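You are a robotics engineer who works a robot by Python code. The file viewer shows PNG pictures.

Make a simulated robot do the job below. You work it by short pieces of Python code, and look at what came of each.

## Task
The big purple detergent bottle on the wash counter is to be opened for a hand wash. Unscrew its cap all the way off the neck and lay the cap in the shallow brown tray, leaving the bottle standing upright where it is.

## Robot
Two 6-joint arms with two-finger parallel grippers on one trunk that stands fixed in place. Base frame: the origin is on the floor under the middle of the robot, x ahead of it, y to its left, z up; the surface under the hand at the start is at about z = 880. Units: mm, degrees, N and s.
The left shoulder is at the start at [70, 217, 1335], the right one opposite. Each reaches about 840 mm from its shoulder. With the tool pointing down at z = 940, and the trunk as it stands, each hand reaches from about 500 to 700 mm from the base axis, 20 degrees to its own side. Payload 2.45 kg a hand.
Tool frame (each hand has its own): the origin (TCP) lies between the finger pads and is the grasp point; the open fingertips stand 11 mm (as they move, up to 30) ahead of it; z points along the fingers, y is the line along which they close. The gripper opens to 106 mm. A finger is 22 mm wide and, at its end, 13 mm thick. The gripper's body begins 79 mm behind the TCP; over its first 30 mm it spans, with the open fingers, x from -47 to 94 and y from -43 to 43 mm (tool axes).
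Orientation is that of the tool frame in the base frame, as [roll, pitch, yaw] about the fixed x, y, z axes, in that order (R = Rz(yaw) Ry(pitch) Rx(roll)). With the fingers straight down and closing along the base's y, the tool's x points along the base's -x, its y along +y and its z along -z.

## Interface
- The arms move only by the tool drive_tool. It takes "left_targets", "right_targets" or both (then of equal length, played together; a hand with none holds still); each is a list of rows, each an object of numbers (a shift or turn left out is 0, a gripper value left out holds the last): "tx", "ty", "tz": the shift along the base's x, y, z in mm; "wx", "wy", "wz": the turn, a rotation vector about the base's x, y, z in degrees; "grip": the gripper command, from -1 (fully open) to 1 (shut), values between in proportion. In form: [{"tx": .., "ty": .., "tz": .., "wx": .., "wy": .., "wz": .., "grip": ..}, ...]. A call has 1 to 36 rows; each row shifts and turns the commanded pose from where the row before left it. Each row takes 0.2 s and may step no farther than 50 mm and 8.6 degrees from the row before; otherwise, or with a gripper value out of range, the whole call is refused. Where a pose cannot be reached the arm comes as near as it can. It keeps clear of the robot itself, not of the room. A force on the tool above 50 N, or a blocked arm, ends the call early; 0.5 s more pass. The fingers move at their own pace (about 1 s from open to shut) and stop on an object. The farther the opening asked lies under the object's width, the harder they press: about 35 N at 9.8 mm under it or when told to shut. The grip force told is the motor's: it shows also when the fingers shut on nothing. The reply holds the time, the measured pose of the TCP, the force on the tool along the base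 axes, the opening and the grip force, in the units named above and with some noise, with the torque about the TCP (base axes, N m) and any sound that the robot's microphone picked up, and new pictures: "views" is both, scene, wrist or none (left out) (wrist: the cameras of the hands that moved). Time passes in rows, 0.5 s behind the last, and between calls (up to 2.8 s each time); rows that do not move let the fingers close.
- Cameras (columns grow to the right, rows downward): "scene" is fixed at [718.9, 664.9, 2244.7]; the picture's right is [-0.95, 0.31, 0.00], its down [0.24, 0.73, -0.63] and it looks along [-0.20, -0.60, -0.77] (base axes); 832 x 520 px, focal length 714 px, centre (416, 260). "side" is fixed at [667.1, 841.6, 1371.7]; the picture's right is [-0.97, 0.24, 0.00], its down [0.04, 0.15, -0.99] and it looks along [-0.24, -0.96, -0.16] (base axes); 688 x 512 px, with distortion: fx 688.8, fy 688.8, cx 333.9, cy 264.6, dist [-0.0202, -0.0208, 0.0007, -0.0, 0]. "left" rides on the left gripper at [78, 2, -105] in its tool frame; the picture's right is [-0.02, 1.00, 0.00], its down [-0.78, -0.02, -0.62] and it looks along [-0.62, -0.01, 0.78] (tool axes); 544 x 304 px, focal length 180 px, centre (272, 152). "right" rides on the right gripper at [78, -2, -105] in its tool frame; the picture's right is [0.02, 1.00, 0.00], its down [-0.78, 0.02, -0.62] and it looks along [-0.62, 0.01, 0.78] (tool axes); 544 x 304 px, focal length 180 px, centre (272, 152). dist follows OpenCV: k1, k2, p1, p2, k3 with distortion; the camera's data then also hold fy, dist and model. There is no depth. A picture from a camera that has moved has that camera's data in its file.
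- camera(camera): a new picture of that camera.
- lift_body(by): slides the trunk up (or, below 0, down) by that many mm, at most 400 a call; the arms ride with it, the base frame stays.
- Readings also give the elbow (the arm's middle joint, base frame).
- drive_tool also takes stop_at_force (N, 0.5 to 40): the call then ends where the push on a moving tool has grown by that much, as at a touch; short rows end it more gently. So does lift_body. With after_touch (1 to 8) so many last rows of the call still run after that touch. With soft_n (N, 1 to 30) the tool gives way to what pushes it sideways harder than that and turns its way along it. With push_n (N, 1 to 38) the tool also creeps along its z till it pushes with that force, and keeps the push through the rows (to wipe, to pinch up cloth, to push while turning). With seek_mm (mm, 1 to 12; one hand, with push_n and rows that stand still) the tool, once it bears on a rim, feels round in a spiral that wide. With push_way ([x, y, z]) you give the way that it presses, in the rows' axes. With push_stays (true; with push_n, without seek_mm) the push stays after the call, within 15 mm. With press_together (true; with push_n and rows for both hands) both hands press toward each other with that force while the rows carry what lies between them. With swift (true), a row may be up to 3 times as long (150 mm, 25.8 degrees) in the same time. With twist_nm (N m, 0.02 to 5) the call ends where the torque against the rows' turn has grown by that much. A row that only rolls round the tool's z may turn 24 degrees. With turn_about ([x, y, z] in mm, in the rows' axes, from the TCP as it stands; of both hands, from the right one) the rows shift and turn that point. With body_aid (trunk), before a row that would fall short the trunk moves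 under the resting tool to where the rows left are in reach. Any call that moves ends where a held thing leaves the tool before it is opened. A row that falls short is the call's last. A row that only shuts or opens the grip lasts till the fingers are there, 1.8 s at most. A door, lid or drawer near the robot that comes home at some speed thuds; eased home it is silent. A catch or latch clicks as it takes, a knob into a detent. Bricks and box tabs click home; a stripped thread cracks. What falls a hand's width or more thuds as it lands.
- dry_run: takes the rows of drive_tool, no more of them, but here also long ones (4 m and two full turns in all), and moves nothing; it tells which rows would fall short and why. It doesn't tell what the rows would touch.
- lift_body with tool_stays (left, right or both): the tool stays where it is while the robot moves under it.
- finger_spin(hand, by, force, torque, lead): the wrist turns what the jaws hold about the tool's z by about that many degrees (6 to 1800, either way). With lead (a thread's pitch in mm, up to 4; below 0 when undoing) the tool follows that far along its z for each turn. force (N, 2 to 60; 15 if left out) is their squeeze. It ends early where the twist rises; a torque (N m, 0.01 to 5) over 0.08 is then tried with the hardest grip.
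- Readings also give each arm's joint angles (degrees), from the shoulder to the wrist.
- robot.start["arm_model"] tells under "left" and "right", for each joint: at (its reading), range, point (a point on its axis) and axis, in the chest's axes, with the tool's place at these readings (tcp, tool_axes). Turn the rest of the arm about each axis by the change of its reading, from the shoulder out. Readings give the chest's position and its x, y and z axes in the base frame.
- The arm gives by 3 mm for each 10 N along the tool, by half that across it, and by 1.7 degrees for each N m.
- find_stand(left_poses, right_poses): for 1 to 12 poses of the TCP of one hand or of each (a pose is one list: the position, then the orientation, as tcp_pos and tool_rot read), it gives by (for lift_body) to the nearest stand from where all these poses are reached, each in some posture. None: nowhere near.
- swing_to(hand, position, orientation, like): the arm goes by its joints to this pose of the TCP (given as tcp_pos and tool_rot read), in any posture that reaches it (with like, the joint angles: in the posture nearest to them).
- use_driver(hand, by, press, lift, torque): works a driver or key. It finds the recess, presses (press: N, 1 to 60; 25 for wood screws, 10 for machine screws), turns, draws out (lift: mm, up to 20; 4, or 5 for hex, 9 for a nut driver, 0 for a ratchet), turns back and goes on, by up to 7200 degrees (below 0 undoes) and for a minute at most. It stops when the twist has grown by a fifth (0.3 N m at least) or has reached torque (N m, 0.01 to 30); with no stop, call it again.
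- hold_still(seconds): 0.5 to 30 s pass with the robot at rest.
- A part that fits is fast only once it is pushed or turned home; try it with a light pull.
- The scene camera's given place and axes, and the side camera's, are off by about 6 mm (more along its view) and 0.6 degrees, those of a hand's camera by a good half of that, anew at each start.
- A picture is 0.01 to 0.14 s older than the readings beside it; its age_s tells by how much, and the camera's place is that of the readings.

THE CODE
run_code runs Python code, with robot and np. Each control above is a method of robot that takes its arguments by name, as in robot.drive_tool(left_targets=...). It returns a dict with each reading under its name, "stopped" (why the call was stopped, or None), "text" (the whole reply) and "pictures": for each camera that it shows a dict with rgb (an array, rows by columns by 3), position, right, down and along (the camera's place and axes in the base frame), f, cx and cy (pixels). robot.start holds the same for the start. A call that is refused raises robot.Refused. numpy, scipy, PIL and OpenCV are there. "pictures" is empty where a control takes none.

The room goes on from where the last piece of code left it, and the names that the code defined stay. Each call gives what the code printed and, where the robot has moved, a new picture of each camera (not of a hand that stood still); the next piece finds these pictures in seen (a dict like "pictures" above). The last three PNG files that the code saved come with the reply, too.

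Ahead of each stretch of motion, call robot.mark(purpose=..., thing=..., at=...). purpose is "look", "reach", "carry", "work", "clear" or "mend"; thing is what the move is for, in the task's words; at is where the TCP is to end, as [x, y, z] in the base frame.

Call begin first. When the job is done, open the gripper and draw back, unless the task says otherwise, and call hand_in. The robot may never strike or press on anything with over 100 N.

Request:
begin()

```text
The code runs in /workdir/runs/start0.
clock: 0.0
left_tcp_pos: [402.2, 337.8, 1304.6]
left_tool_rot: [180.0, 0.0, 180.0]
left_contact_force: [0.0, 0.2, 0.5]
left_ft_torque: [0.01, 0.01, -0.01]
left_gripper_width: 105.9
left_finger_force: 0.1
left_joint angles: [3.6, 144.0, 0.0, 111.7, 142.8, -76.0, 12.9]
left_elbow: [83.7, 392.1, 1578.1]
right_tcp_pos: [366.1, -444.2, 1307.1]
right_tool_rot: [-180.0, -0.1, -180.0]
right_contact_force: [-0.9, 0.8, 0.2]
right_ft_torque: [0.01, 0.0, -0.01]
right_gripper_width: 105.9
right_finger_force: 0.0
right_joint angles: [25.6, 101.0, 0.0, 107.1, 108.2, -111.2, 18.0]
right_elbow: [69.3, -512.1, 1401.2]
trunk travel left (down, up): [-808.0, 132.0]
chest position: [1.5, -0.9, 1334.8]
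chest axes: [[1.0, 0.0, -0.0019], [0.0, 1.0, 0.0005], [0.0019, -0.0005, 1.0]]
at 0 s; pictures: scene, right, left, side
```

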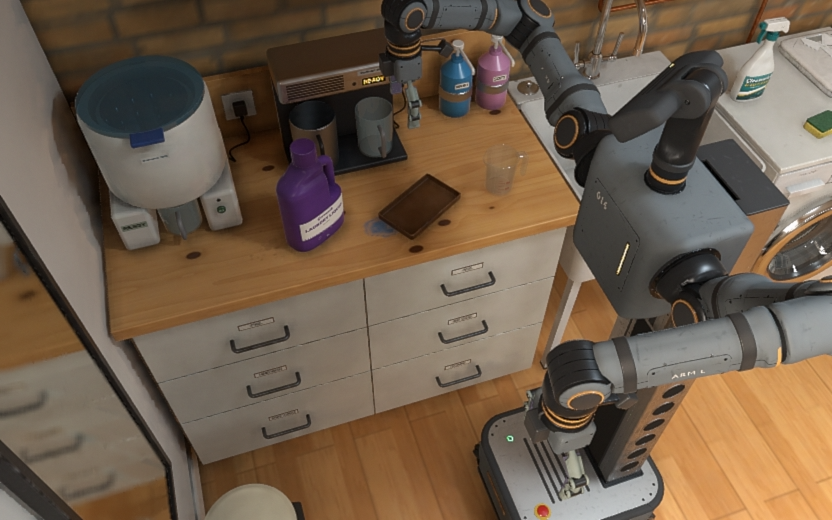

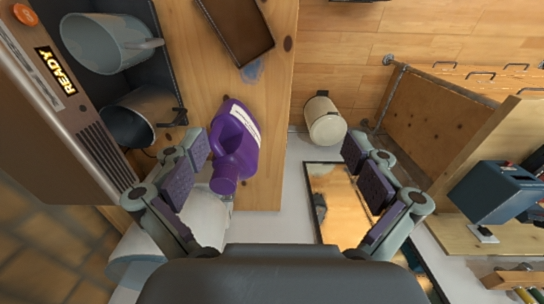

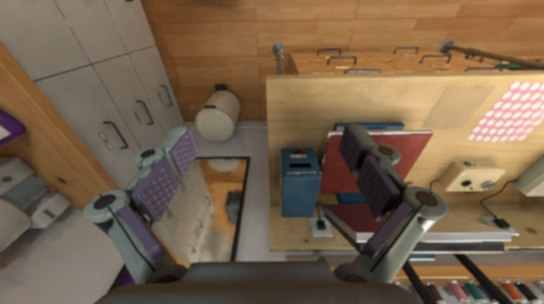

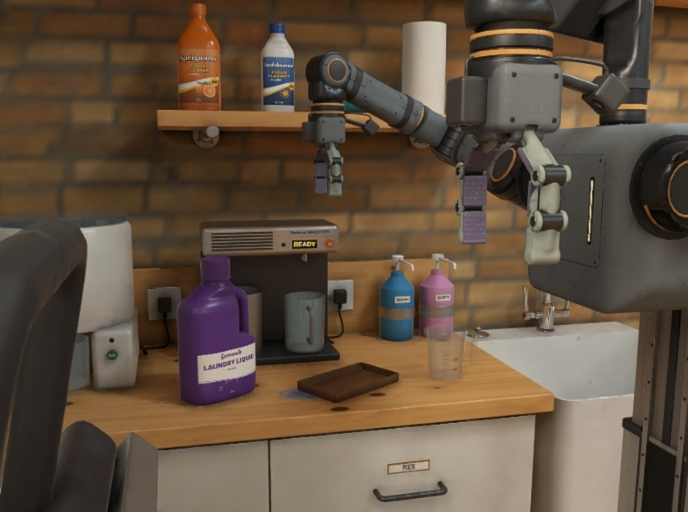

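```python
import numpy as np, cv2, json
from PIL import Image
S=robot.start
print(S.keys())
print(json.dumps(S['arm_model'],default=lambda o:np.array(o).tolist()))
P=S['pictures']
for k,v in P.items():
    print(k,{a:(b if a!='rgb' else b.shape) for a,b in v.items()})
def crop(p,box,sc,name,grid=20):
    x0,y0,x1,y1=box
    im=p['rgb'][y0:y1,x0:x1]
    im=cv2.resize(np.ascontiguousarray(im),None,fx=sc,fy=sc,interpolation=cv2.INTER_CUBIC)
    if grid:
        for x in range((x0//grid+1)*grid,x1,grid):
            X=int((x-x0+.5)*sc); cv2.line(im,(X,0),(X,8),(255,255,0),1); cv2.putText(im,str(x),(X-12,20),0,.4,(255,255,0),1)
        for y in range((y0//grid+1)*grid,y1,grid):
            Y=int((y-y0+.5)*sc); cv2.line(im,(0,Y),(8,Y),(255,255,0),1); cv2.putText(im,str(y),(10,Y+4),0,.4,(255,255,0),1)
    Image.fromarray(im).save(name)
crop(P['scene'],(250,110,480,270),5,'a.png')
crop(P['side'],(160,230,420,430),4,'b.png')
crop(P['right'],(150,0,330,220),4,'c.png')
```

```text
dict_keys(['stopped', 'text', 'clock', 'left_tcp_pos', 'left_tool_rot', 'left_contact_force', 'left_ft_torque', 'left_gripper_width', 'left_finger_force', 'left_joint angles', 'left_elbow', 'right_tcp_pos', 'right_tool_rot', 'right_contact_force', 'right_ft_torque', 'right_gripper_width', 'right_finger_force', 'right_joint angles', 'right_elbow', 'trunk travel left (down, up)', 'chest position', 'chest axes', 'pictures', 'arm_model'])
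{"left": {"at": [3.59, 143.97, 0.0, 111.68, 142.82, -76.01, 12.93], "range": [[-66.0, 170.0], [-23.0, 147.0], [0.0, 0.0], [2.0, 144.0], [-164.0, 164.0], [-115.0, 55.0], [-172.0, 172.0]], "point": [[67.5, 148.4, 0.5], [67.5, 217.4, 0.4], [62.9, 270.0, 72.5], [81.5, 392.6, 242.4], [188.7, 386.3, 240.7], [396.2, 338.7, 188.5], [396.4, 338.6, 133.5]], "axis": [[0.0, -1.0, 0.0005], [0.9979, 0.0, 0.0644], [0.0, 0.0, 0.0], [0.0379, 0.8084, -0.5875], [-0.9466, 0.2174, 0.2381], [-0.2237, -0.9747, 0.0006], [-0.0034, 0.0014, 1.0]], "slides": [false, false, false, false, false, false, false], "tcp": [396.9, 338.4, -28.5], "tool_axes": [[-1.0, 0.0, -0.0034], [0.0, 1.0, -0.0014], [0.0034, -0.0014, -1.0]]}, "right": {"at": [25.63, 101.04, 0.0, 107.07, 108.24, -111.23, 17.99], "range": [[-66.0, 170.0], [-23.0, 147.0], [0.0, 0.0], [2.0, 144.0], [-164.0, 164.0], [-115.0, 55.0], [-172.0, 172.0]], "point": [[67.5, -146.9, 0.6], [67.5, -216.0, 0.7], [60.1, -303.6, 16.1], [69.4, -508.0, 65.0], [166.3, -506.0, 111.3], [360.4, -442.8, 191.1], [360.5, -442.8, 136.1]], "axis": [[0.0, -1.0, 0.0005], [-0.9008, -0.0002, -0.4342], [0.0, 0.0, 0.0], [-0.4261, 0.192, 0.8841], [0.8855, 0.2884, 0.3642], [0.3091, -0.951, 0.0014], [0.0027, -0.0006, -1.0]], "slides": [false, false, false, false, false, false, false], "tcp": [361.0, -442.9, -25.9], "tool_axes": [[-1.0, -0.0003, -0.0027], [-0.0003, 1.0, -0.0006], [0.0027, -0.0006, -1.0]]}}
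scene {'position': array([ 718.9,  664.9, 2244.7]), 'right': array([-0.9496,  0.3136,  0.    ]), 'down': array([ 0.2423,  0.7337, -0.6348]), 'along': array([-0.1991, -0.6028, -0.7726]), 'f': 714.3, 'cx': 416.0, 'cy': 260.0, 'age_s': 0.103, 'rgb': (520, 832, 3)}
right {'position': array([ 288.3, -446.2, 1411.5]), 'right': array([-2.080e-02,  9.998e-01, -7.000e-04]), 'down': array([0.7833, 0.0168, 0.6215]), 'along': array([ 0.6214,  0.0124, -0.7834]), 'f': 179.8, 'cx': 272.0, 'cy': 152.0, 'age_s': 0.1, 'rgb': (304, 544, 3)}
left {'position': array([ 323.6,  338.6, 1408. ]), 'right': array([2.020e-02, 9.998e-01, 6.000e-04]), 'down': array([ 0.7838, -0.0162,  0.6209]), 'along': array([ 0.6207, -0.0121, -0.7839]), 'f': 179.8, 'cx': 272.0, 'cy': 152.0, 'age_s': 0.09, 'rgb': (304, 544, 3)}
side {'position': array([ 667.1,  841.6, 1371.7]), 'right': array([-0.971 ,  0.2392,  0.    ]), 'down': array([ 0.0378,  0.1535, -0.9874]), 'along': array([-0.2362, -0.9588, -0.1581]), 'f': 688.8, 'cx': 333.9, 'cy': 264.6, 'fy': 688.8, 'dist': array([-0.0202, -0.0208,  0.0007, -0.    ,  0.    ]), 'model': 'radial', 'age_s': 0.108, 'rgb': (512, 688, 3)}
at 0 s; pictures: a.png, b.png, c.png
```

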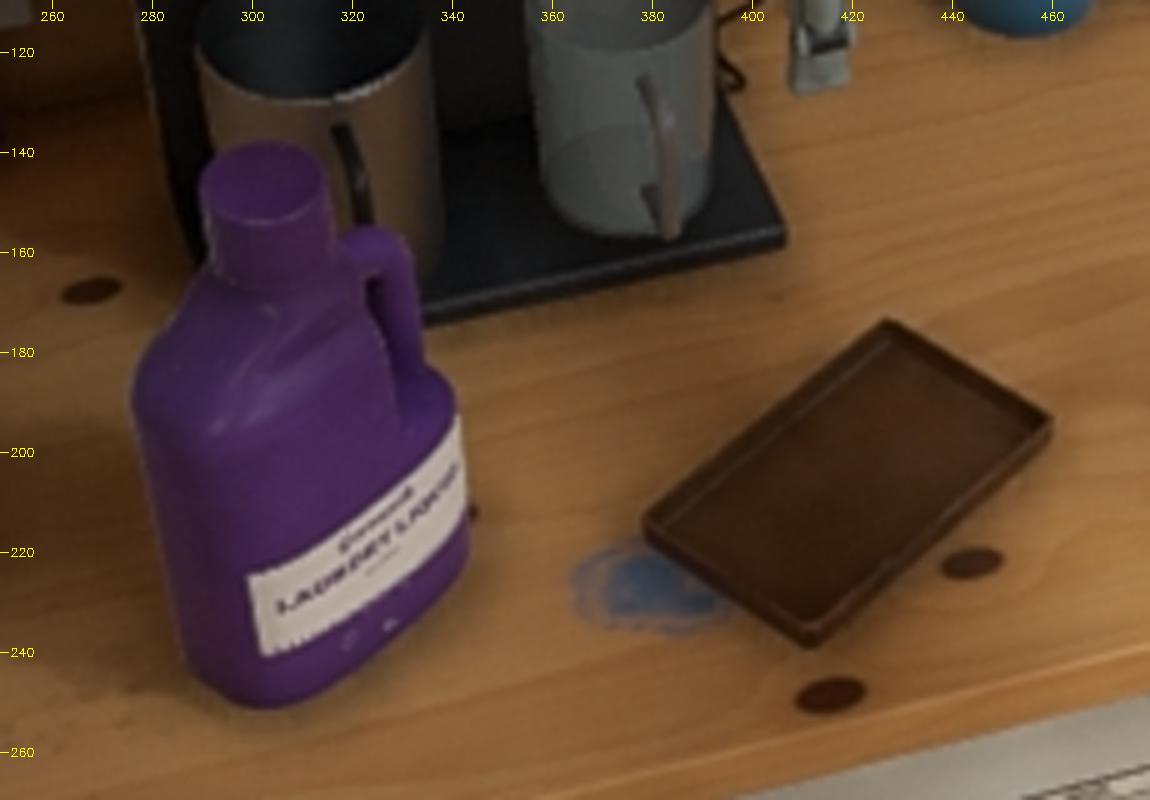

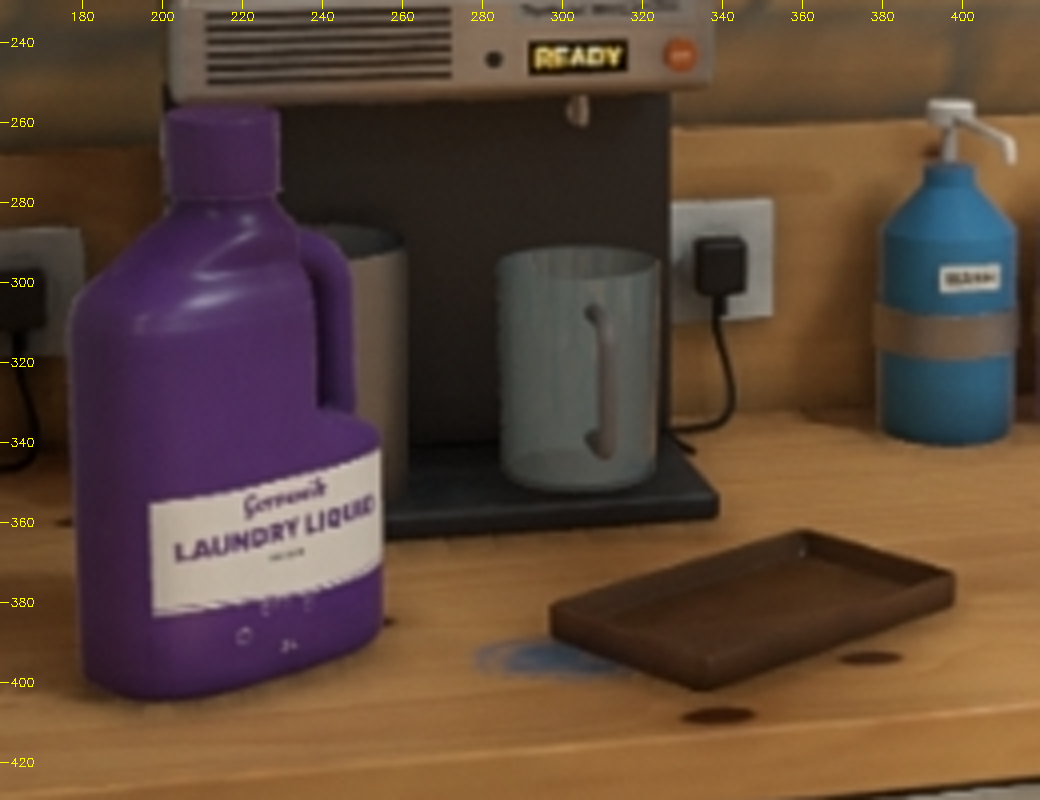

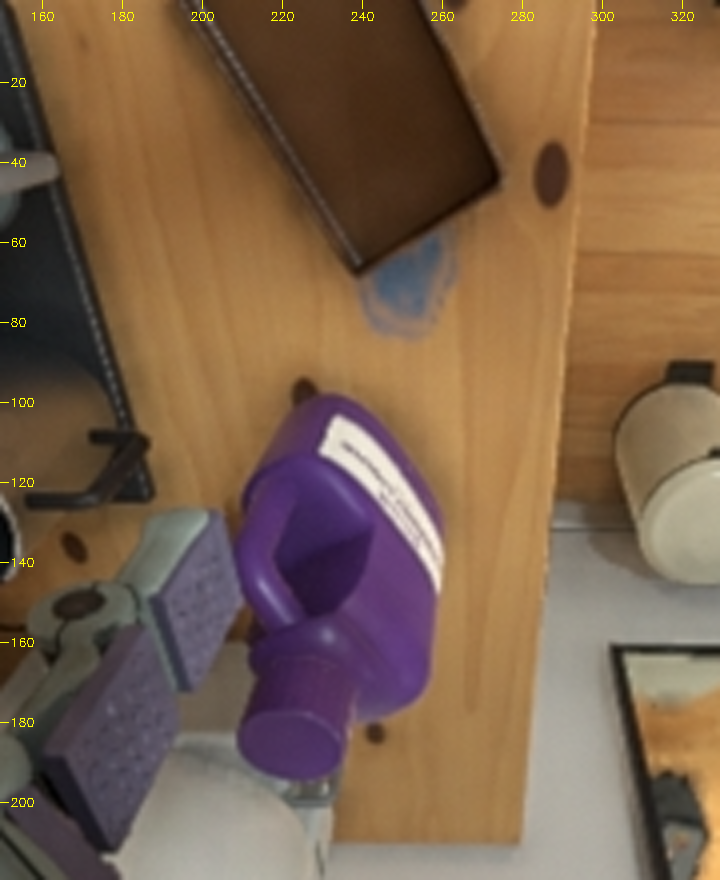

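```python
from scipy.optimize import least_squares
from scipy.spatial.transform import Rotation as Rot
np.set_printoptions(precision=1,suppress=True,linewidth=160)
def proj(p,X):
    X=np.atleast_2d(np.array(X,float)); d=X-p['position']
    z=d@p['along']; x=d@p['right']/z; y=d@p['down']/z
    if 'dist' in p and p['dist'] is not None:
        k1,k2,p1,p2,k3=p['dist']; r2=x*x+y*y; s=1+k1*r2+k2*r2**2+k3*r2**3
        x,y=x*s+2*p1*x*y+p2*(r2+2*x*x), y*s+p1*(r2+2*y*y)+2*p2*x*y
    return np.c_[p['f']*x+p['cx'],p.get('fy',p['f'])*y+p['cy']]
def ray(p,uv):
    x=(uv[0]-p['cx'])/p['f']; y=(uv[1]-p['cy'])/p.get('fy',p['f'])
    if 'dist' in p and p['dist'] is not None:
        x,y=cv2.undistortPoints(np.array([[[x,y]]],float),np.eye(3),np.array(p['dist'],float))[0,0]
    d=p['along']+x*p['right']+y*p['down']; return d/np.linalg.norm(d)
def onz(p,uv,z):
    d=ray(p,uv); return p['position']+d*(z-p['position'][2])/d[2]
def tri(obs):
    A=np.zeros((3,3));b=np.zeros(3)
    for p,uv in obs:
        d=ray(p,uv);M=np.eye(3)-np.outer(d,d);A+=M;b+=M@p['position']
    X=np.linalg.solve(A,b)
    return X,[ (proj(p,X)[0]-uv).round(1) for p,uv in obs]
pts={'cap':dict(scene=(302.3,145.6),side=(215.3,258.3),right=(222.2,185.3)),
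'A':dict(scene=(378.2,213.8),side=(297.3,380.8),right=(239,68)),
'B':dict(scene=(411.7,236.0),side=(336,393.5),right=(274.7,45)),
'C':dict(scene=(460,193.5),side=(398,372.5)),
'D':dict(scene=(427,173.5),side=(360.5,362.3)),
'knot':dict(scene=(415.5,248.5),side=(339,408.3),right=(287.3,43)),
'knot2':dict(scene=(443.8,222.2),side=(377,393.8)),
'base_r':dict(scene=(406.5,154.5),side=(338.7,352.5)),
}
for k,v in pts.items(): print(k,*tri([(P[c],np.array(uv)) for c,uv in v.items()]))
crop(P['scene'],(0,0,832,520),2,'a.png',50)
crop(P['side'],(0,0,688,512),2,'b.png',50)
crop(P['right'],(0,0,544,304),3,'c.png',20)
```

```text
cap [ 575.2 -550.5 1169.2] [array([3.9, 5. ]), array([-2.3, -2.2]), array([-4.2,  2.2])]
A [ 412.7 -538.2  905.3] [array([3.9, 4.4]), array([-2.6, -3.2]), array([-2.8,  0.8])]
B [ 354.9 -443.4  905.2] [array([3.5, 3.5]), array([-4.2, -3.3]), array([-2. , -0.7])]
C [ 177.8 -574.4  886.3] [array([ 3. , -0.3]), array([-3.5,  0.3])]
D [ 235.6 -677.8  883.3] [array([ 2.8, -0.4]), array([-3.2,  0.3])]
knot [ 354.3 -413.3  887. ] [array([3.8, 4.4]), array([-3.3, -4.3]), array([-2.6,  0.2])]
knot2 [ 246.9 -508.9  864.9] [array([ 2.8, -0.3]), array([-3.4,  0.3])]
base_r [ 265.8 -768.3  883.7] [array([ 2.7, -0.4]), array([-3. ,  0.3])]
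at 0 s; pictures: a.png, b.png, c.png
```

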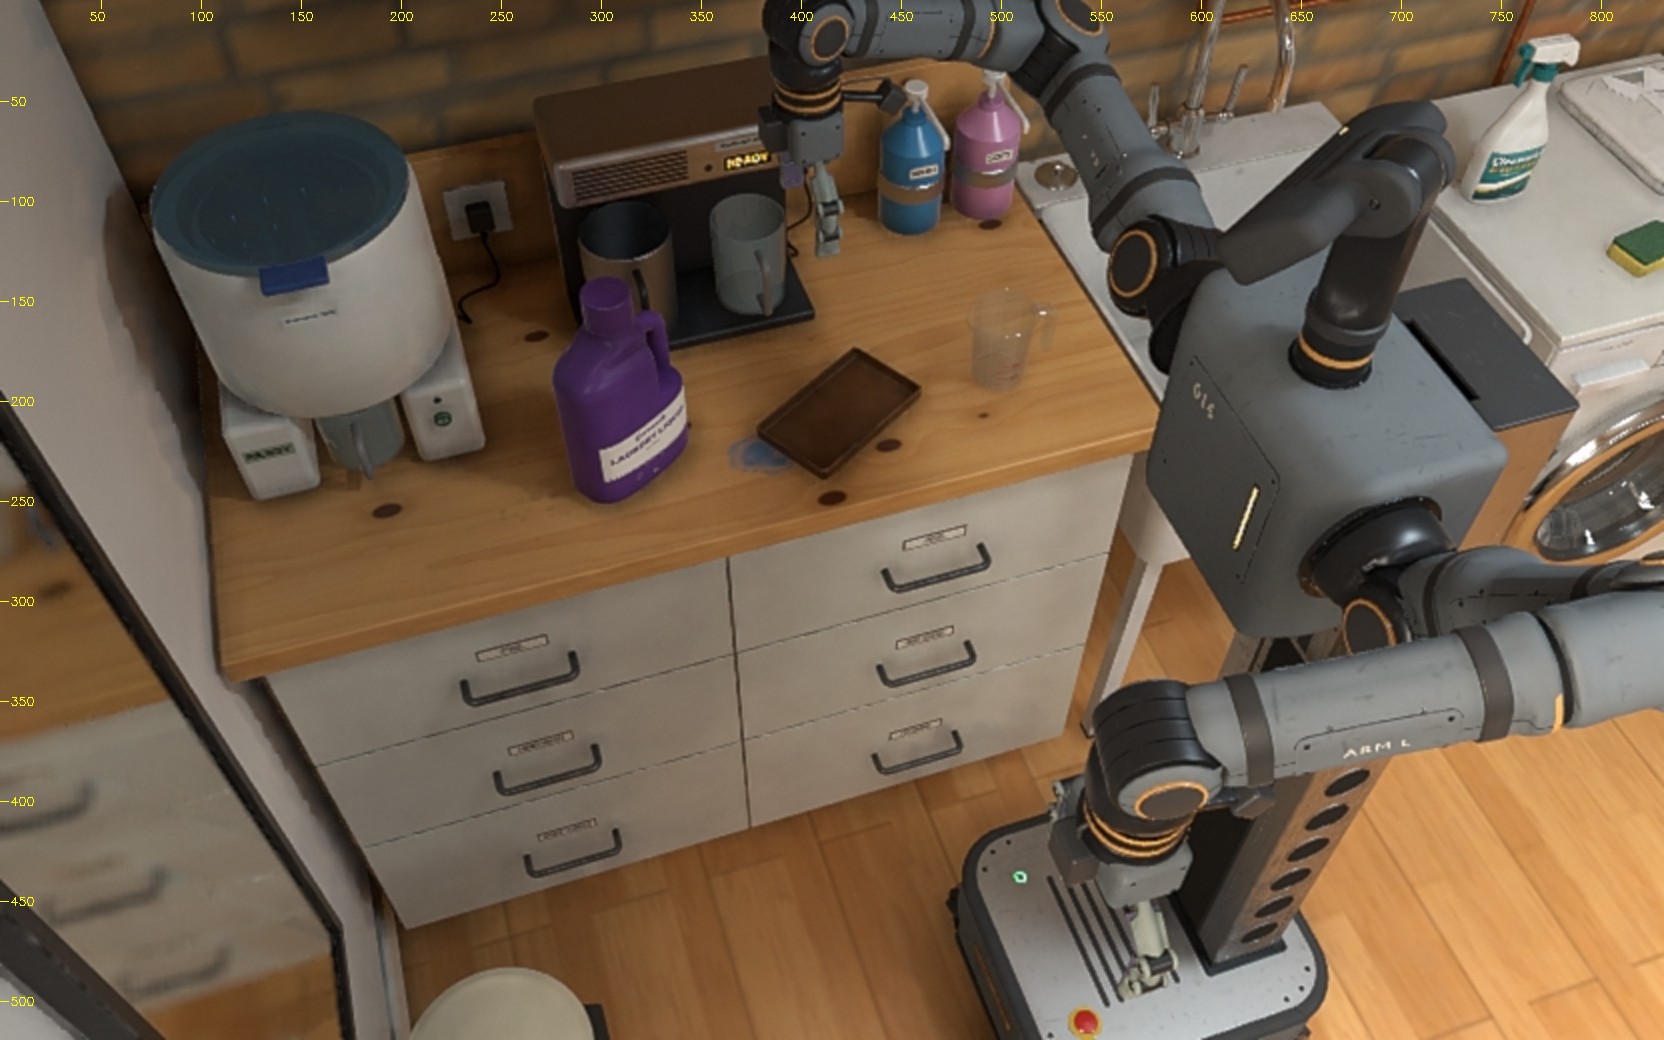

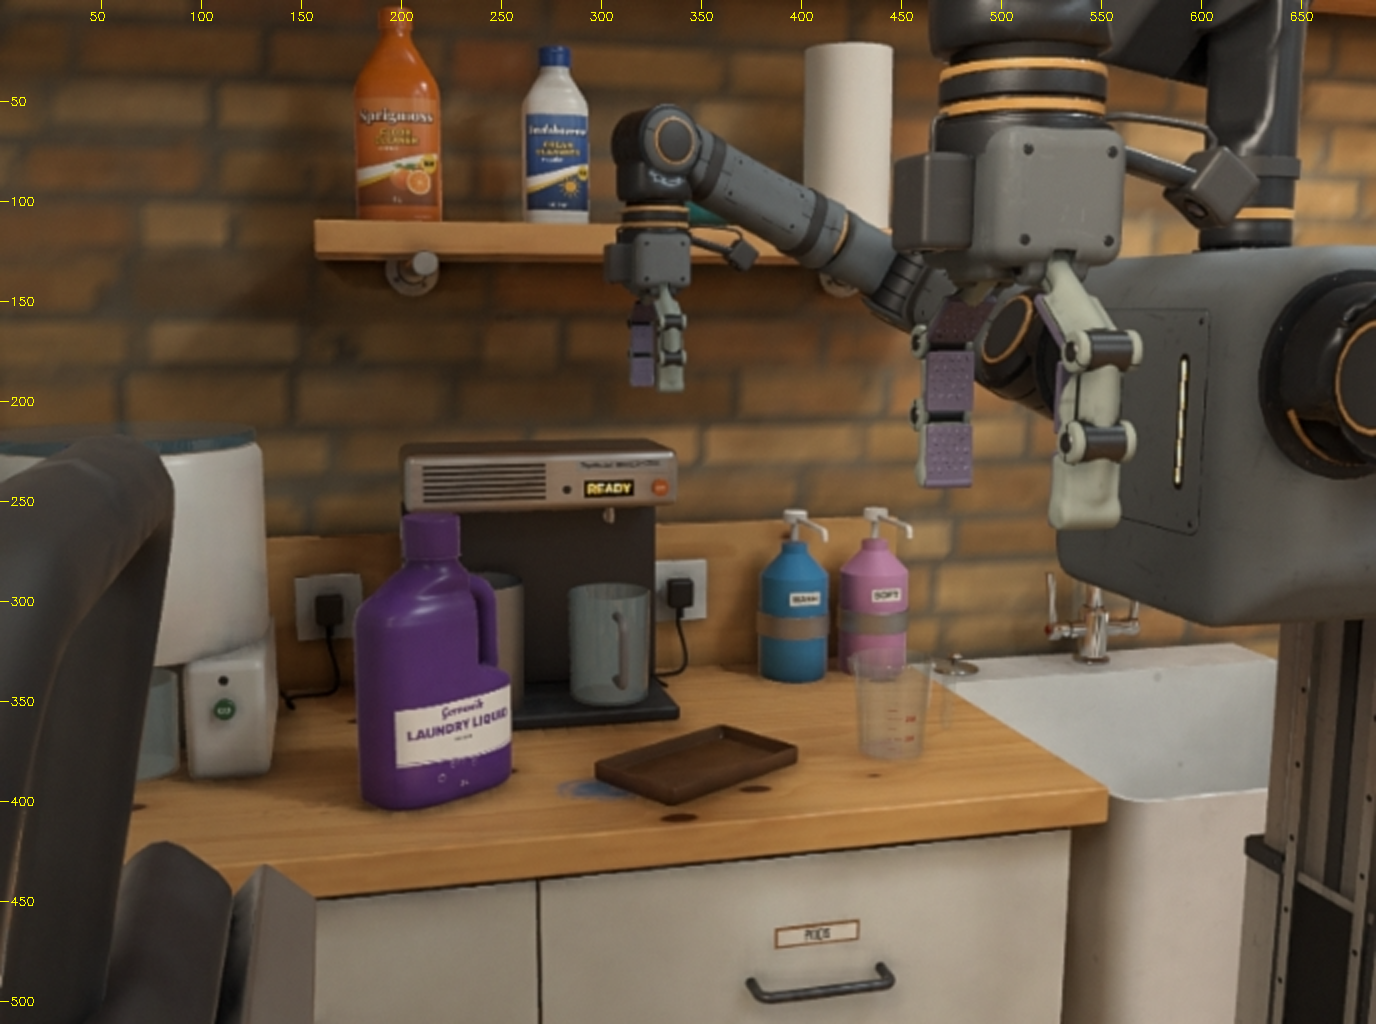

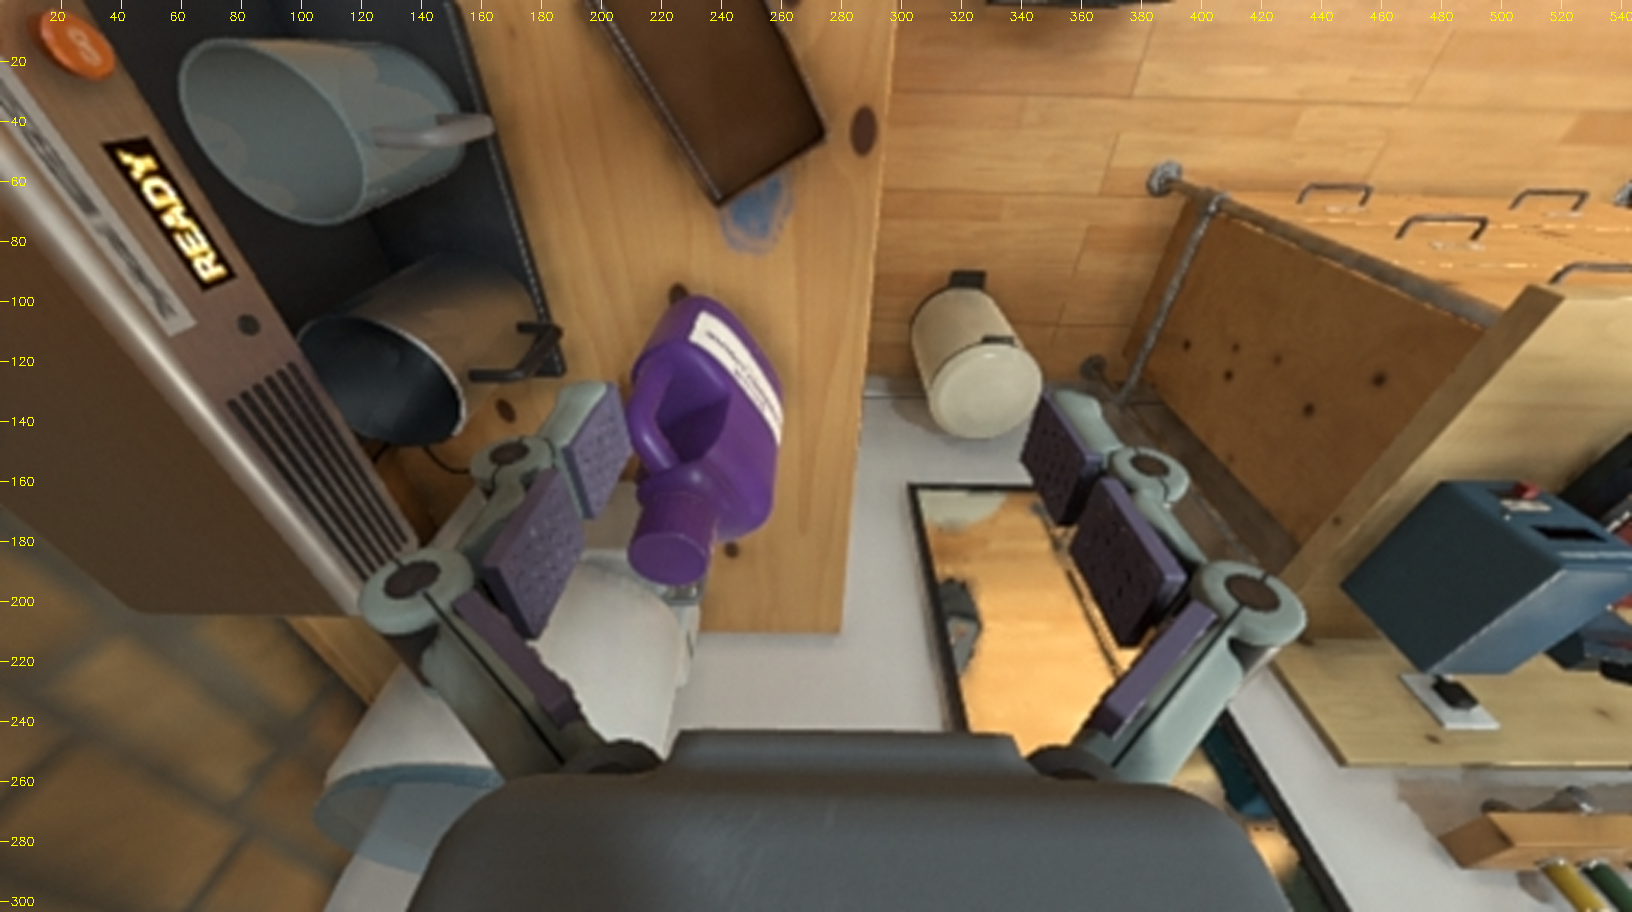

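```python
def avgpic(name,n=6):
    ps=[robot.camera(camera=name)['pictures'][name] for _ in range(n)]
    p=dict(ps[-1]); p['rgb']=np.mean([q['rgb'].astype(float) for q in ps],0).round().astype(np.uint8)
    for k in ('position','right','down','along'): p[k]=np.mean([q[k] for q in ps],0)
    return p
P0={k:avgpic(k,4) for k in ('scene','side','right')}
def cropim(p,box,sc,grid=10,marks=None,gain=1.0):
    x0,y0,x1,y1=box
    im=np.clip(p['rgb'][y0:y1,x0:x1].astype(float)*gain,0,255).astype(np.uint8)
    im=cv2.resize(np.ascontiguousarray(im),None,fx=sc,fy=sc,interpolation=cv2.INTER_CUBIC)
    for x in range((x0//grid+1)*grid,x1,grid):
        X=int((x-x0+.5)*sc); cv2.line(im,(X,0),(X,8),(255,255,0),1); cv2.putText(im,str(x),(X-12,20),0,.4,(255,255,0),1)
    for y in range((y0//grid+1)*grid,y1,grid):
        Y=int((y-y0+.5)*sc); cv2.line(im,(0,Y),(8,Y),(255,255,0),1); cv2.putText(im,str(y),(10,Y+4),0,.4,(255,255,0),1)
    if marks is not None:
        for u,v in marks:
            cv2.circle(im,(int(round((u-x0+.5)*sc)),int(round((v-y0+.5)*sc))),1,(0,255,0),-1)
    return im
def tips(t): return [np.array(t)+[sx*11,sy*53,-11] for sx in(-1,1) for sy in(-1,1)]
R0=S['right_tcp_pos'];L0=S['left_tcp_pos']
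a=cropim(P0['side'],(295,135,365,205),8,marks=proj(P0['side'],tips(R0)),gain=1.4)
b=cropim(P0['side'],(440,140,580,280),4,marks=proj(P0['side'],tips(L0)),gain=1.4)
c=cropim(P0['scene'],(375,65,445,135),8,marks=proj(P0['scene'],tips(R0)),gain=1.4)
d=cropim(P0['scene'],(535,440,605,510),8,marks=proj(P0['scene'],tips(L0)),gain=1.4)
Image.fromarray(np.vstack([np.hstack([a,b]),np.hstack([c,d])])).save('a.png')
Image.fromarray(cropim(P0['right'],(150,100,410,230),5,marks=proj(P0['right'],tips(R0)),gain=1.3)).save('b.png')
print(P0['right']['position'],P0['right']['along']*100)
```

```text
[ 288.3 -446.2 1411.5] [ 62.1   1.2 -78.3]
at 0 s; pictures: a.png, b.png
```

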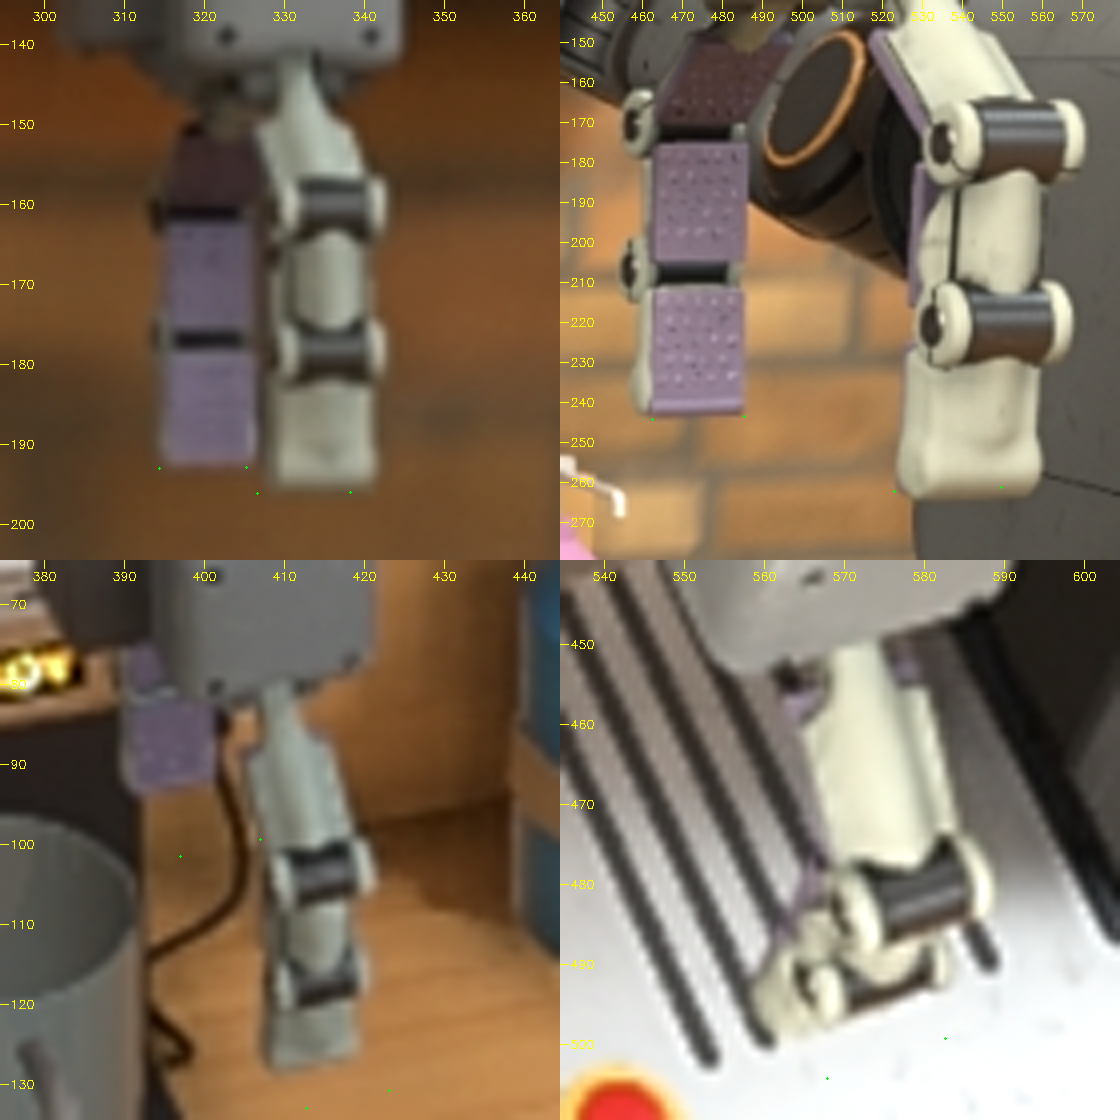

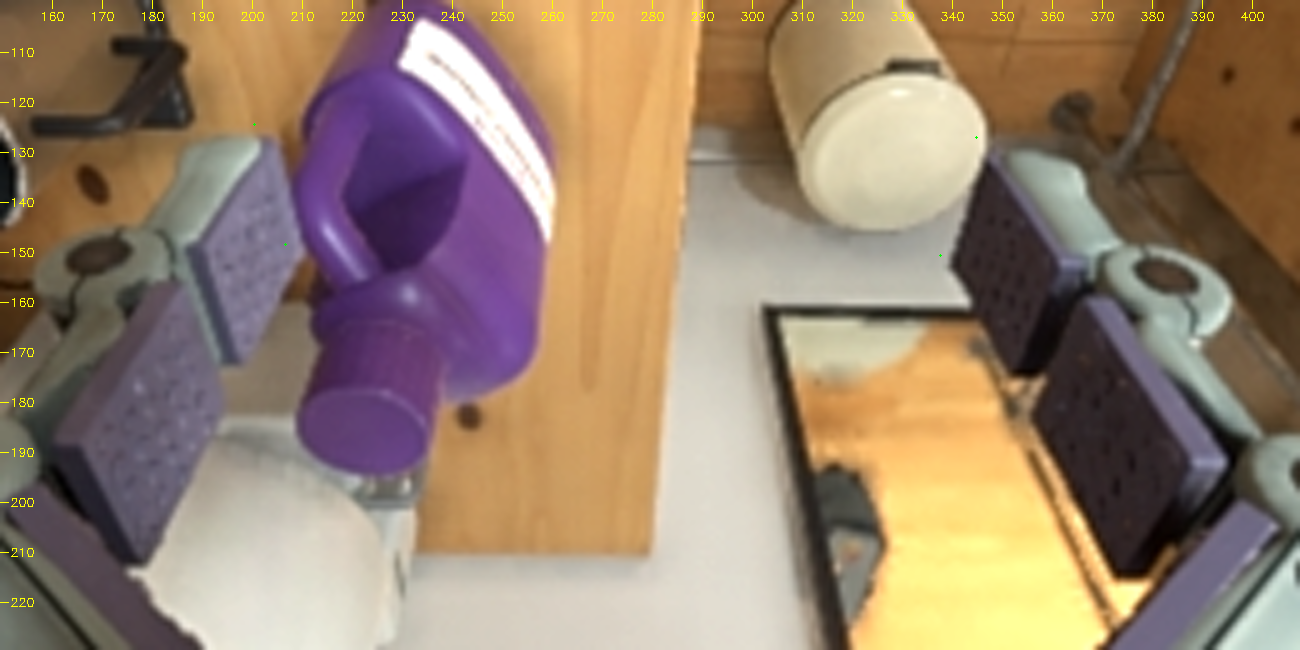

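```python
def adj(p,q):
    R=Rot.from_rotvec(np.radians(q[3:6])).as_matrix(); o=dict(p)
    o['position']=p['position']+q[:3]
    for k in('right','down','along'): o[k]=R@p[k]
    return o
def toolR(rot): return Rot.from_euler('xyz',rot,degrees=True).as_matrix()
def adjh(p,q,Rt):
    return adj(p,np.r_[Rt@q[:3],Rt@q[3:6]])
RT0=toolR(S['right_tool_rot'])
pts.update({'corner':dict(scene=(110,335),right=(279.5,210.3)),
'knot3':dict(scene=(193,255),right=(243.3,183)),
'knot4':dict(scene=(268,167.7),right=(168,136.3)),
'btn':dict(side=(329.3,243.3),right=(25.5,15)),
'led':dict(side=(283,244.3),right=(82.5,108),scene=(354,83.5))})
known=[('side',(366.1,-497.2,1296.6),(320.6,192.3),.7),('side',(402.2,284.8,1294.1),(473.8,242.8),1.2),('scene',(366.1,-497.2,1296.6),(396.2,93.0),.7),
('scene',(402.2,390.8,1294.1),(568.5,496.5),2.5),
('right',(366.1,-497.2,1296.6),(207,138.3),1),('right',(366.1,-391.2,1296.6),(343.6,140.7),1)]
names=list(pts); flat=['knot','knot2','knot3','knot4','corner']
def unpack(x):
    C={'scene':adj(P0['scene'],x[:6]),'side':adj(P0['side'],x[6:12]),'right':adjh(P0['right'],x[12:18],RT0)}
    return C,dict(zip(names,x[20:].reshape(-1,3)))
def res(x):
    C,X=unpack(x); r=list(x[:18]/np.r_[[6]*3,[.5]*3,[6]*3,[.5]*3,[3]*3,[.3]*3])
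    for n in names:
        for c,uv in pts[n].items(): r+=list((proj(C[c],X[n])[0]-uv)/.7)
    for c,Xk,uv,s in known: r+=list((proj(C[c],Xk)[0]-uv)/s)
    r+=[(X[n][2]-x[18])/.5 for n in flat]+[(X[n][2]-x[19])/.5 for n in 'ABCD']
    return np.array(r)
x0=np.r_[np.zeros(18),880,900,np.concatenate([tri([(P0[c],np.array(uv)) for c,uv in pts[n].items()])[0] for n in names])]
sol=least_squares(res,x0); C,X=unpack(sol.x); Q=sol.x[:18].copy()
print(np.round(sol.x[:20],2).tolist(),np.sqrt(np.mean(sol.fun**2)))
cov=np.linalg.inv(sol.jac.T@sol.jac); sd=np.sqrt(np.diag(cov))
for i,n in enumerate(names): print(n,X[n],sd[20+3*i:23+3*i])
print('tray centre',np.mean([X[n] for n in 'ABCD'],0))
zc=sol.x[18]
print('base outline scene',[onz(C['scene'],uv,zc+3)[:2] for uv in [(286.5,243),(293,249),(302,251),(311,249),(330,237),(340,227.5),(343,220)]])
print('base outline side',[onz(C['side'],uv,zc+1)[:2] for uv in [(181,398),(190,403),(205,403.5),(230,397),(250,390),(255,385)]])
d=(X['cap']-C['side']['position'])@C['side']['along']; print('cap dia',28.2*d/688.8,'h',(277.5-258.3)*d/688.8)
```

```text
[-4.49, -1.82, -0.3, 0.65, -0.03, -0.23, -2.75, -1.06, 0.19, -0.02, -0.28, 0.15, 1.26, -2.44, -1.16, -0.03, 0.18, -0.04, 879.38, 898.5] 0.4311645799822723
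cap [ 572.6 -545.5 1165.4] [1.4 1.8 1.6]
A [ 410.6 -534.6  898.5] [1.6 2.4 2.1]
B [ 352.6 -439.   898.5] [1.6 2.1 2.1]
C [ 187.2 -536.2  898.5] [2.2 3.3 2.2]
D [ 245.  -632.7  898.4] [2.1 3.6 2.2]
knot [ 352.  -409.1  879.4] [1.6 2.2 2.2]
knot2 [ 255.4 -470.5  879.4] [2.1 3.3 2.3]
base_r [ 274.  -722.3  897.4] [2.4 5.7 3.7]
corner [1086.7 -388.7  879.3] [3.3 3.6 2.3]
knot3 [ 878.8 -562.5  879.5] [2.7 3.5 2.3]
knot4 [ 643.9 -808.9  879.4] [2.4 3.8 2.3]
btn [ 296.9 -718.8 1164.8] [1.3 3.5 2.5]
led [ 405.3 -723.7 1165.8] [1.3 2.8 2. ]
tray centre [ 298.9 -535.6  898.5]
base outline scene [array([ 652.1, -526.6]), array([ 640.9, -502.4]), array([ 621.2, -489.1]), array([ 598.6, -488.4]), array([ 544.4, -511.6]), array([ 512.5, -534.5]), array([ 498.7, -556.9])]
base outline side [array([ 652.2, -542. ]), array([ 635.3, -508.2]), array([ 606.2, -498. ]), array([ 554.1, -523.3]), array([ 509.2, -555.6]), array([ 494.9, -584.9])]
cap dia 56.665895860716226 h 38.581035479636554
at 0 s; pictures: none, as the robot has not moved
```

```python
def eul(R): return Rot.from_matrix(R).as_euler('xyz',degrees=True).tolist()
sh=np.array([69,216.5])
for tgt in ([600,-530,1020],[590,-500,1020],[560,-505,1020]):
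    z=np.r_[np.array(tgt[:2])-sh,0]; print('dist',np.linalg.norm(z)); z/=np.linalg.norm(z)
    x=np.array([0,0,1.]); y=np.cross(z,x)
    try: print(robot.find_stand(left_poses=[tgt+eul(np.c_[x,y,z])])['text'])
    except robot.Refused as e: print('ref',e)
cap=X['cap']
d=cap+[0,0,45]-np.array(R0)
for yaw in (0,-60,-120):
    r=robot.dry_run(right_targets=[dict(tx=d[0],ty=d[1],tz=d[2],wz=yaw),dict(tz=-62),dict(wz=90),dict(wz=60)])
    print(yaw,r['text'])
print(robot.find_stand(right_poses=[[572.6,-545.5,1147,180,0,180],[572.6,-545.5,1220,180,0,180],[299,-536,905,180,0,180]])['text'])
```

```text
dist 916.0912891191576
solution.py:74: UserWarning: Gimbal lock detected. Setting third angle to zero since it is not possible to uniquely determine all angles.
by: None
dist 885.8968619427433
by: None
dist 872.7217483253182
by: None
0 right hand would fall short: row 4 (row 4: joint 6 at its end (1 is at the shoulder); short by 1.0 mm and 4.0 degrees; no clear posture reaches the last pose from here; it does with the tool turned by [4.0, -14.0, 0.0] degrees about the base axes; with body_aid the robot looks for a place from which the rows are in reach)
-60 every row is in reach
-120 every row is in reach
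by: None
at 0 s; pictures: scene, side
```

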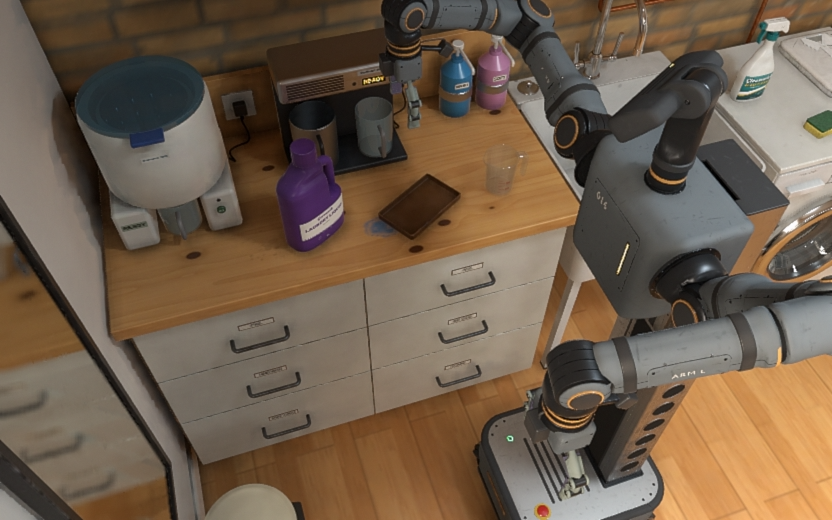

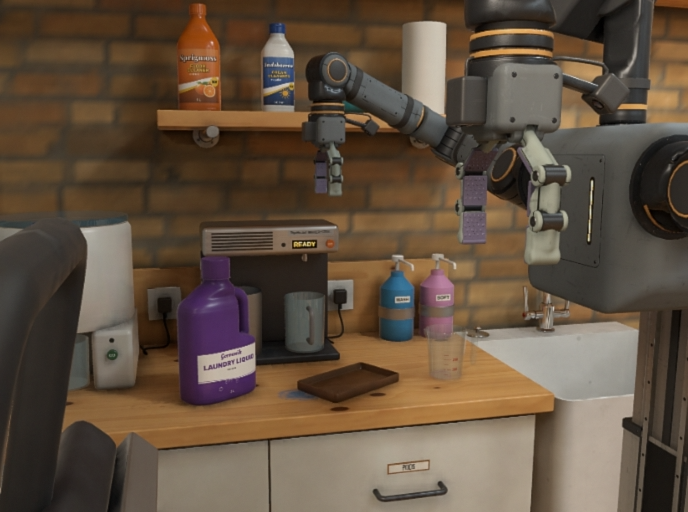

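```python
AM=S['arm_model']
CH=np.array(S['chest position']); CA=np.array(S['chest axes']).T
def fk(hand,q,dz=0,allp=False):
    m=AM[hand]; R=np.eye(3); t=np.zeros(3); ps=[]
    for i in range(7):
        a=np.array(m['axis'][i],float); p=np.array(m['point'][i],float)
        ps.append(CH+[0,0,dz]+CA@(R@p+t))
        if np.linalg.norm(a)<.5: continue
        Ri=Rot.from_rotvec(a/np.linalg.norm(a)*np.radians(q[i]-m['at'][i])).as_matrix()
        t=R@(p-Ri@p)+t; R=R@Ri
    pos=CH+[0,0,dz]+CA@(R@np.array(m['tcp'])+t); Rt=CA@R@np.array(m['tool_axes']).T
    return (pos,Rt,ps) if allp else (pos,Rt)
def ik(hand,pos,Rt,q0,dz=0):
    idx=[0,1,3,4,5,6]; rg=np.array(AM[hand]['range'])[idx]
    def f(v):
        q=np.zeros(7);q[idx]=v;p,R=fk(hand,q,dz)
        return np.r_[p-pos,300*Rot.from_matrix(R@Rt.T).as_rotvec()]
    s=least_squares(f,np.clip(np.array(q0,float)[idx],rg[:,0]+.01,rg[:,1]-.01),bounds=(rg[:,0],rg[:,1]))
    q=np.zeros(7);q[idx]=s.x;return q,np.linalg.norm(s.fun)
def Rz(a): return Rot.from_euler('z',a,degrees=True).as_matrix()
RD=toolR([180,0,180])
def sim(way,dz=0,q=None):
    q=np.array(S['right_joint angles']) if q is None else q
    for (a,ya),(b,yb) in zip(way[:-1],way[1:]):
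        for s in (.25,.5,.75,1):
            p=np.array(a)*(1-s)+np.array(b)*s; y=ya*(1-s)+yb*s
            q,e=ik('right',p,Rz(y)@RD,q,dz)
            if s in(.5,1): print(p,y,q,round(e,1),'elbow',fk('right',q,dz,True)[2][3])
way=[(R0,0),([572.6,-545.5,1210],-60),([572.6,-545.5,1147],-60),([572.6,-545.5,1147],0),([572.6,-545.5,1210],0),([330,-536,1150],0),([299,-536,905],0)]
sim(way)
for p in ([572.6,-545.5,1147],[572.6,-545.5,1220],[299,-536,905],[299,-536,950]):
    print(p,robot.find_stand(right_poses=[p+[180,0,180]])['text'])
rows=[dict(zip(('tx','ty','tz','wz'),list(np.array(b)-np.array(a))+[yb-ya])) for (a,ya),(b,yb) in zip(way[:-1],way[1:])]
print(robot.dry_run(right_targets=rows)['text'])
```

```text
[ 469.4 -494.9 1258.5] -30.0 [-16.3 131.7   0.   81.9 133.1 -79.1  23.9] 0.0 elbow [ 153.  -439.2 1516.7]
[ 572.6 -545.5 1210. ] -60 [-57.4 145.2   0.   35.8 161.9 -82.4  32.2] 0.0 elbow [ 290.9 -386.5 1442. ]
[ 572.6 -545.5 1178.5] -60.0 [-58.8 144.6   0.   38.9 162.1 -77.9  32.5] 0.0 elbow [ 291.8 -389.4 1435.5]
[ 572.6 -545.5 1147. ] -60 [-61.2 144.2   0.   40.7 163.  -74.   32.5] 0.0 elbow [ 294.7 -391.1 1425.5]
[ 572.6 -545.5 1147. ] -30.0 [-61.2 144.2   0.   40.7 162.9 -74.    2.5] 0.0 elbow [ 294.7 -391.1 1425.5]
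[ 572.6 -545.5 1147. ] 0 [-61.2 144.2   0.   40.7 162.9 -74.  -27.5] 0.0 elbow [ 294.7 -391.1 1425.5]
[ 572.6 -545.5 1178.5] 0.0 [-58.8 144.6   0.   38.9 162.1 -77.9 -27.5] 0.0 elbow [ 291.7 -389.4 1435.5]
[ 572.6 -545.5 1210. ] 0 [-57.4 145.2   0.   35.8 161.9 -82.4 -27.8] 0.0 elbow [ 290.9 -386.5 1442. ]
[ 451.3 -540.8 1180. ] 0.0 [-17.6 118.3   0.   82.7 120.1 -76.   -6.6] 0.0 elbow [ 140.  -478.8 1460.8]
[ 330. -536. 1150.] 0 [   5.8   90.     0.    89.9   90.7 -103.8    0.1] 72.9 elbow [  98.4 -514.4 1338.2]
[ 314.5 -536.  1027.5] 0.0 [-18.6  90.    0.   89.9  90.8 -79.6  -0.3] 74.4 elbow [  97.1 -514.4 1325.8]
[ 299 -536  905] 0 [-41.4  90.    0.   90.8  89.8 -51.8   0.7] 34.1 elbow [  91.2 -514.4 1315.6]
[572.6, -545.5, 1147] by: None
[572.6, -545.5, 1220] by: None
[299, -536, 905] by: 100.0
[299, -536, 950] by: 100.0
right hand would fall short: row 5, 6 (row 5: the arm can't take that pose from this posture; short by 93.0 mm and 0.0 degrees; the last pose is in reach with the trunk moved by 100.0 mm; with body_aid the robot looks for a place from which the rows are in reach)
at 0 s; pictures: scene, side
```

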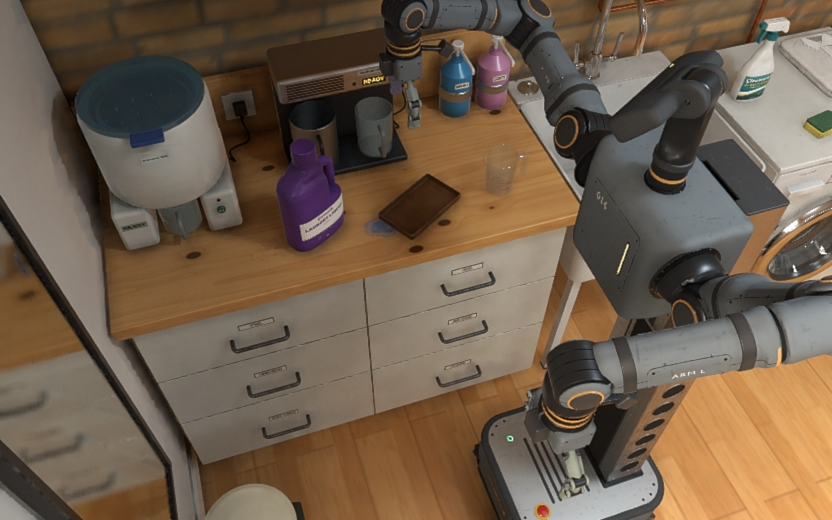

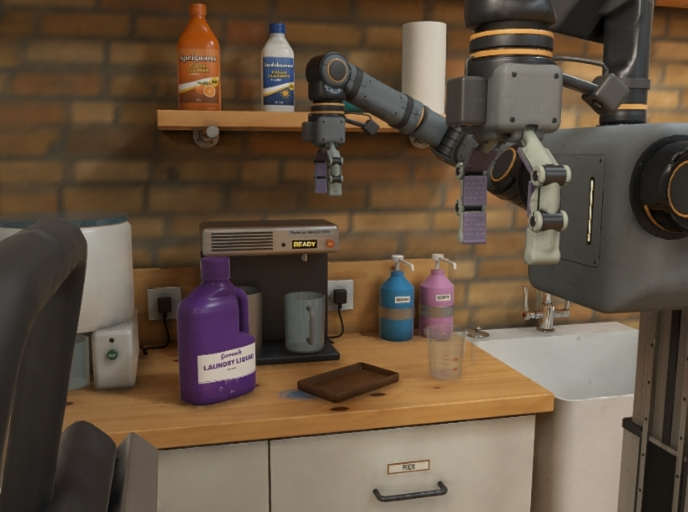

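```python
rng=np.random.default_rng(0)
RG=np.array(AM['right']['range'])
def margin(q): 
    idx=[0,1,3,4,5]; return np.min(np.minimum(q-RG[:,0],RG[:,1]-q)[idx])
def allik(pos,Rt,dz=0,n=30):
    out=[]
    for _ in range(n):
        q,e=ik('right',np.array(pos,float),Rt,rng.uniform(RG[:,0],RG[:,1]),dz)
        if e<.5 and not any(np.abs(q-o).max()<2 for o in out): out.append(q)
    return out
for dz in (-100,-50,0,60,130):
    for p in ([572.6,-545.5,1147],[572.6,-545.5,1210]):
        for q in allik(p,RD,dz,16): print(dz,p,q,'m',round(margin(q),1),'elbow',fk('right',q,dz,True)[2][3])
for dz in (0,60,130):
    for p in ([299,-536,905],[335,-512,905],[335,-512,945]):
        for q in allik(p,RD,dz,12): print(dz,p,q,'m',round(margin(q),1),'elbow',fk('right',q,dz,True)[2][3])
```

```text
-100 [572.6, -545.5, 1147] [-57.6 146.4   0.   29.2 162.7 -88.7 -28.9] m 0.6 elbow [ 294.1 -381.7 1343. ]
-50 [572.6, -545.5, 1147] [  75.9   35.     0.    36.9    8.9 -115.   -30.4] m 0.0 elbow [ 312.5 -387.6 1254.4]
-50 [572.6, -545.5, 1147] [-57.8 144.9   0.   37.3 161.9 -80.4 -27.6] m 2.1 elbow [ 290.9 -387.9 1389.8]
-50 [572.6, -545.5, 1210] [-58.5 146.9   0.   25.5 163.4 -91.5 -29.6] m 0.1 elbow [ 297.  -379.5 1390. ]
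0 [572.6, -545.5, 1147] [  67.8   35.8    0.    40.6   13.8 -111.7  -28.6] m 3.3 elbow [ 303.5 -391.  1271.4]
0 [572.6, -545.5, 1147] [-61.2 144.2   0.   40.7 162.9 -74.  -27.5] m 1.1 elbow [ 294.7 -391.1 1425.5]
0 [572.6, -545.5, 1210] [-57.4 145.2   0.   35.8 161.9 -82.4 -27.8] m 1.8 elbow [ 290.9 -386.5 1442. ]
60 [572.6, -545.5, 1147] [  61.    35.8    0.    40.5   17.1 -105.7  -27.5] m 9.3 elbow [ 294.4 -390.9 1304.2]
60 [572.6, -545.5, 1210] [  68.2   35.8    0.    40.5   13.5 -112.   -28.7] m 3.0 elbow [ 304.  -390.9 1333.1]
60 [572.6, -545.5, 1210] [-60.9 144.2   0.   40.6 162.8 -74.4 -27.5] m 1.2 elbow [ 294.3 -391.  1486.5]
130 [572.6, -545.5, 1147] [ 57.3  34.5   0.   34.4  17.9 -96.2 -28. ] m 18.8 elbow [ 291.2 -385.4 1357.5]
130 [572.6, -545.5, 1210] [  60.4   35.7    0.    40.2   17.3 -104.8  -27.5] m 10.2 elbow [ 293.7 -390.6 1371.8]
60 [299, -536, 905] [-40.5  79.6   0.   90.5  79.2 -49.6   0.6] m 25.5 elbow [  56.6 -509.5 1335.1]
60 [335, -512, 905] [-23.1  63.5   0.   89.5  63.7 -66.7  -0.5] m 42.9 elbow [  44.2 -483.2 1261.5]
60 [335, -512, 945] [-38.7  86.9   0.   95.6  82.5 -51.9   7.1] m 27.3 elbow [  82.1 -514.  1364.2]
60 [335, -512, 945] [ -44.2   93.5    0.    95.7  -92.1   45.8 -172. ] m 9.2 elbow [ 102.9 -513.9 1387.6]
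130 [299, -536, 905] [-20.9  53.2   0.   77.1  58.1 -61.8 -11.7] m 45.1 elbow [  33.1 -455.2 1288.2]
130 [335, -512, 905] [-12.8  46.9   0.   76.1  50.2 -68.  -10.9] m 47.0 elbow [  52.9 -434.3 1260.6]
130 [335, -512, 945] [-18.2  55.2   0.   84.2  57.  -68.6  -5.1] m 46.4 elbow [  44.1 -461.3 1294.8]
at 0 s; pictures: none, as the robot has not moved
```

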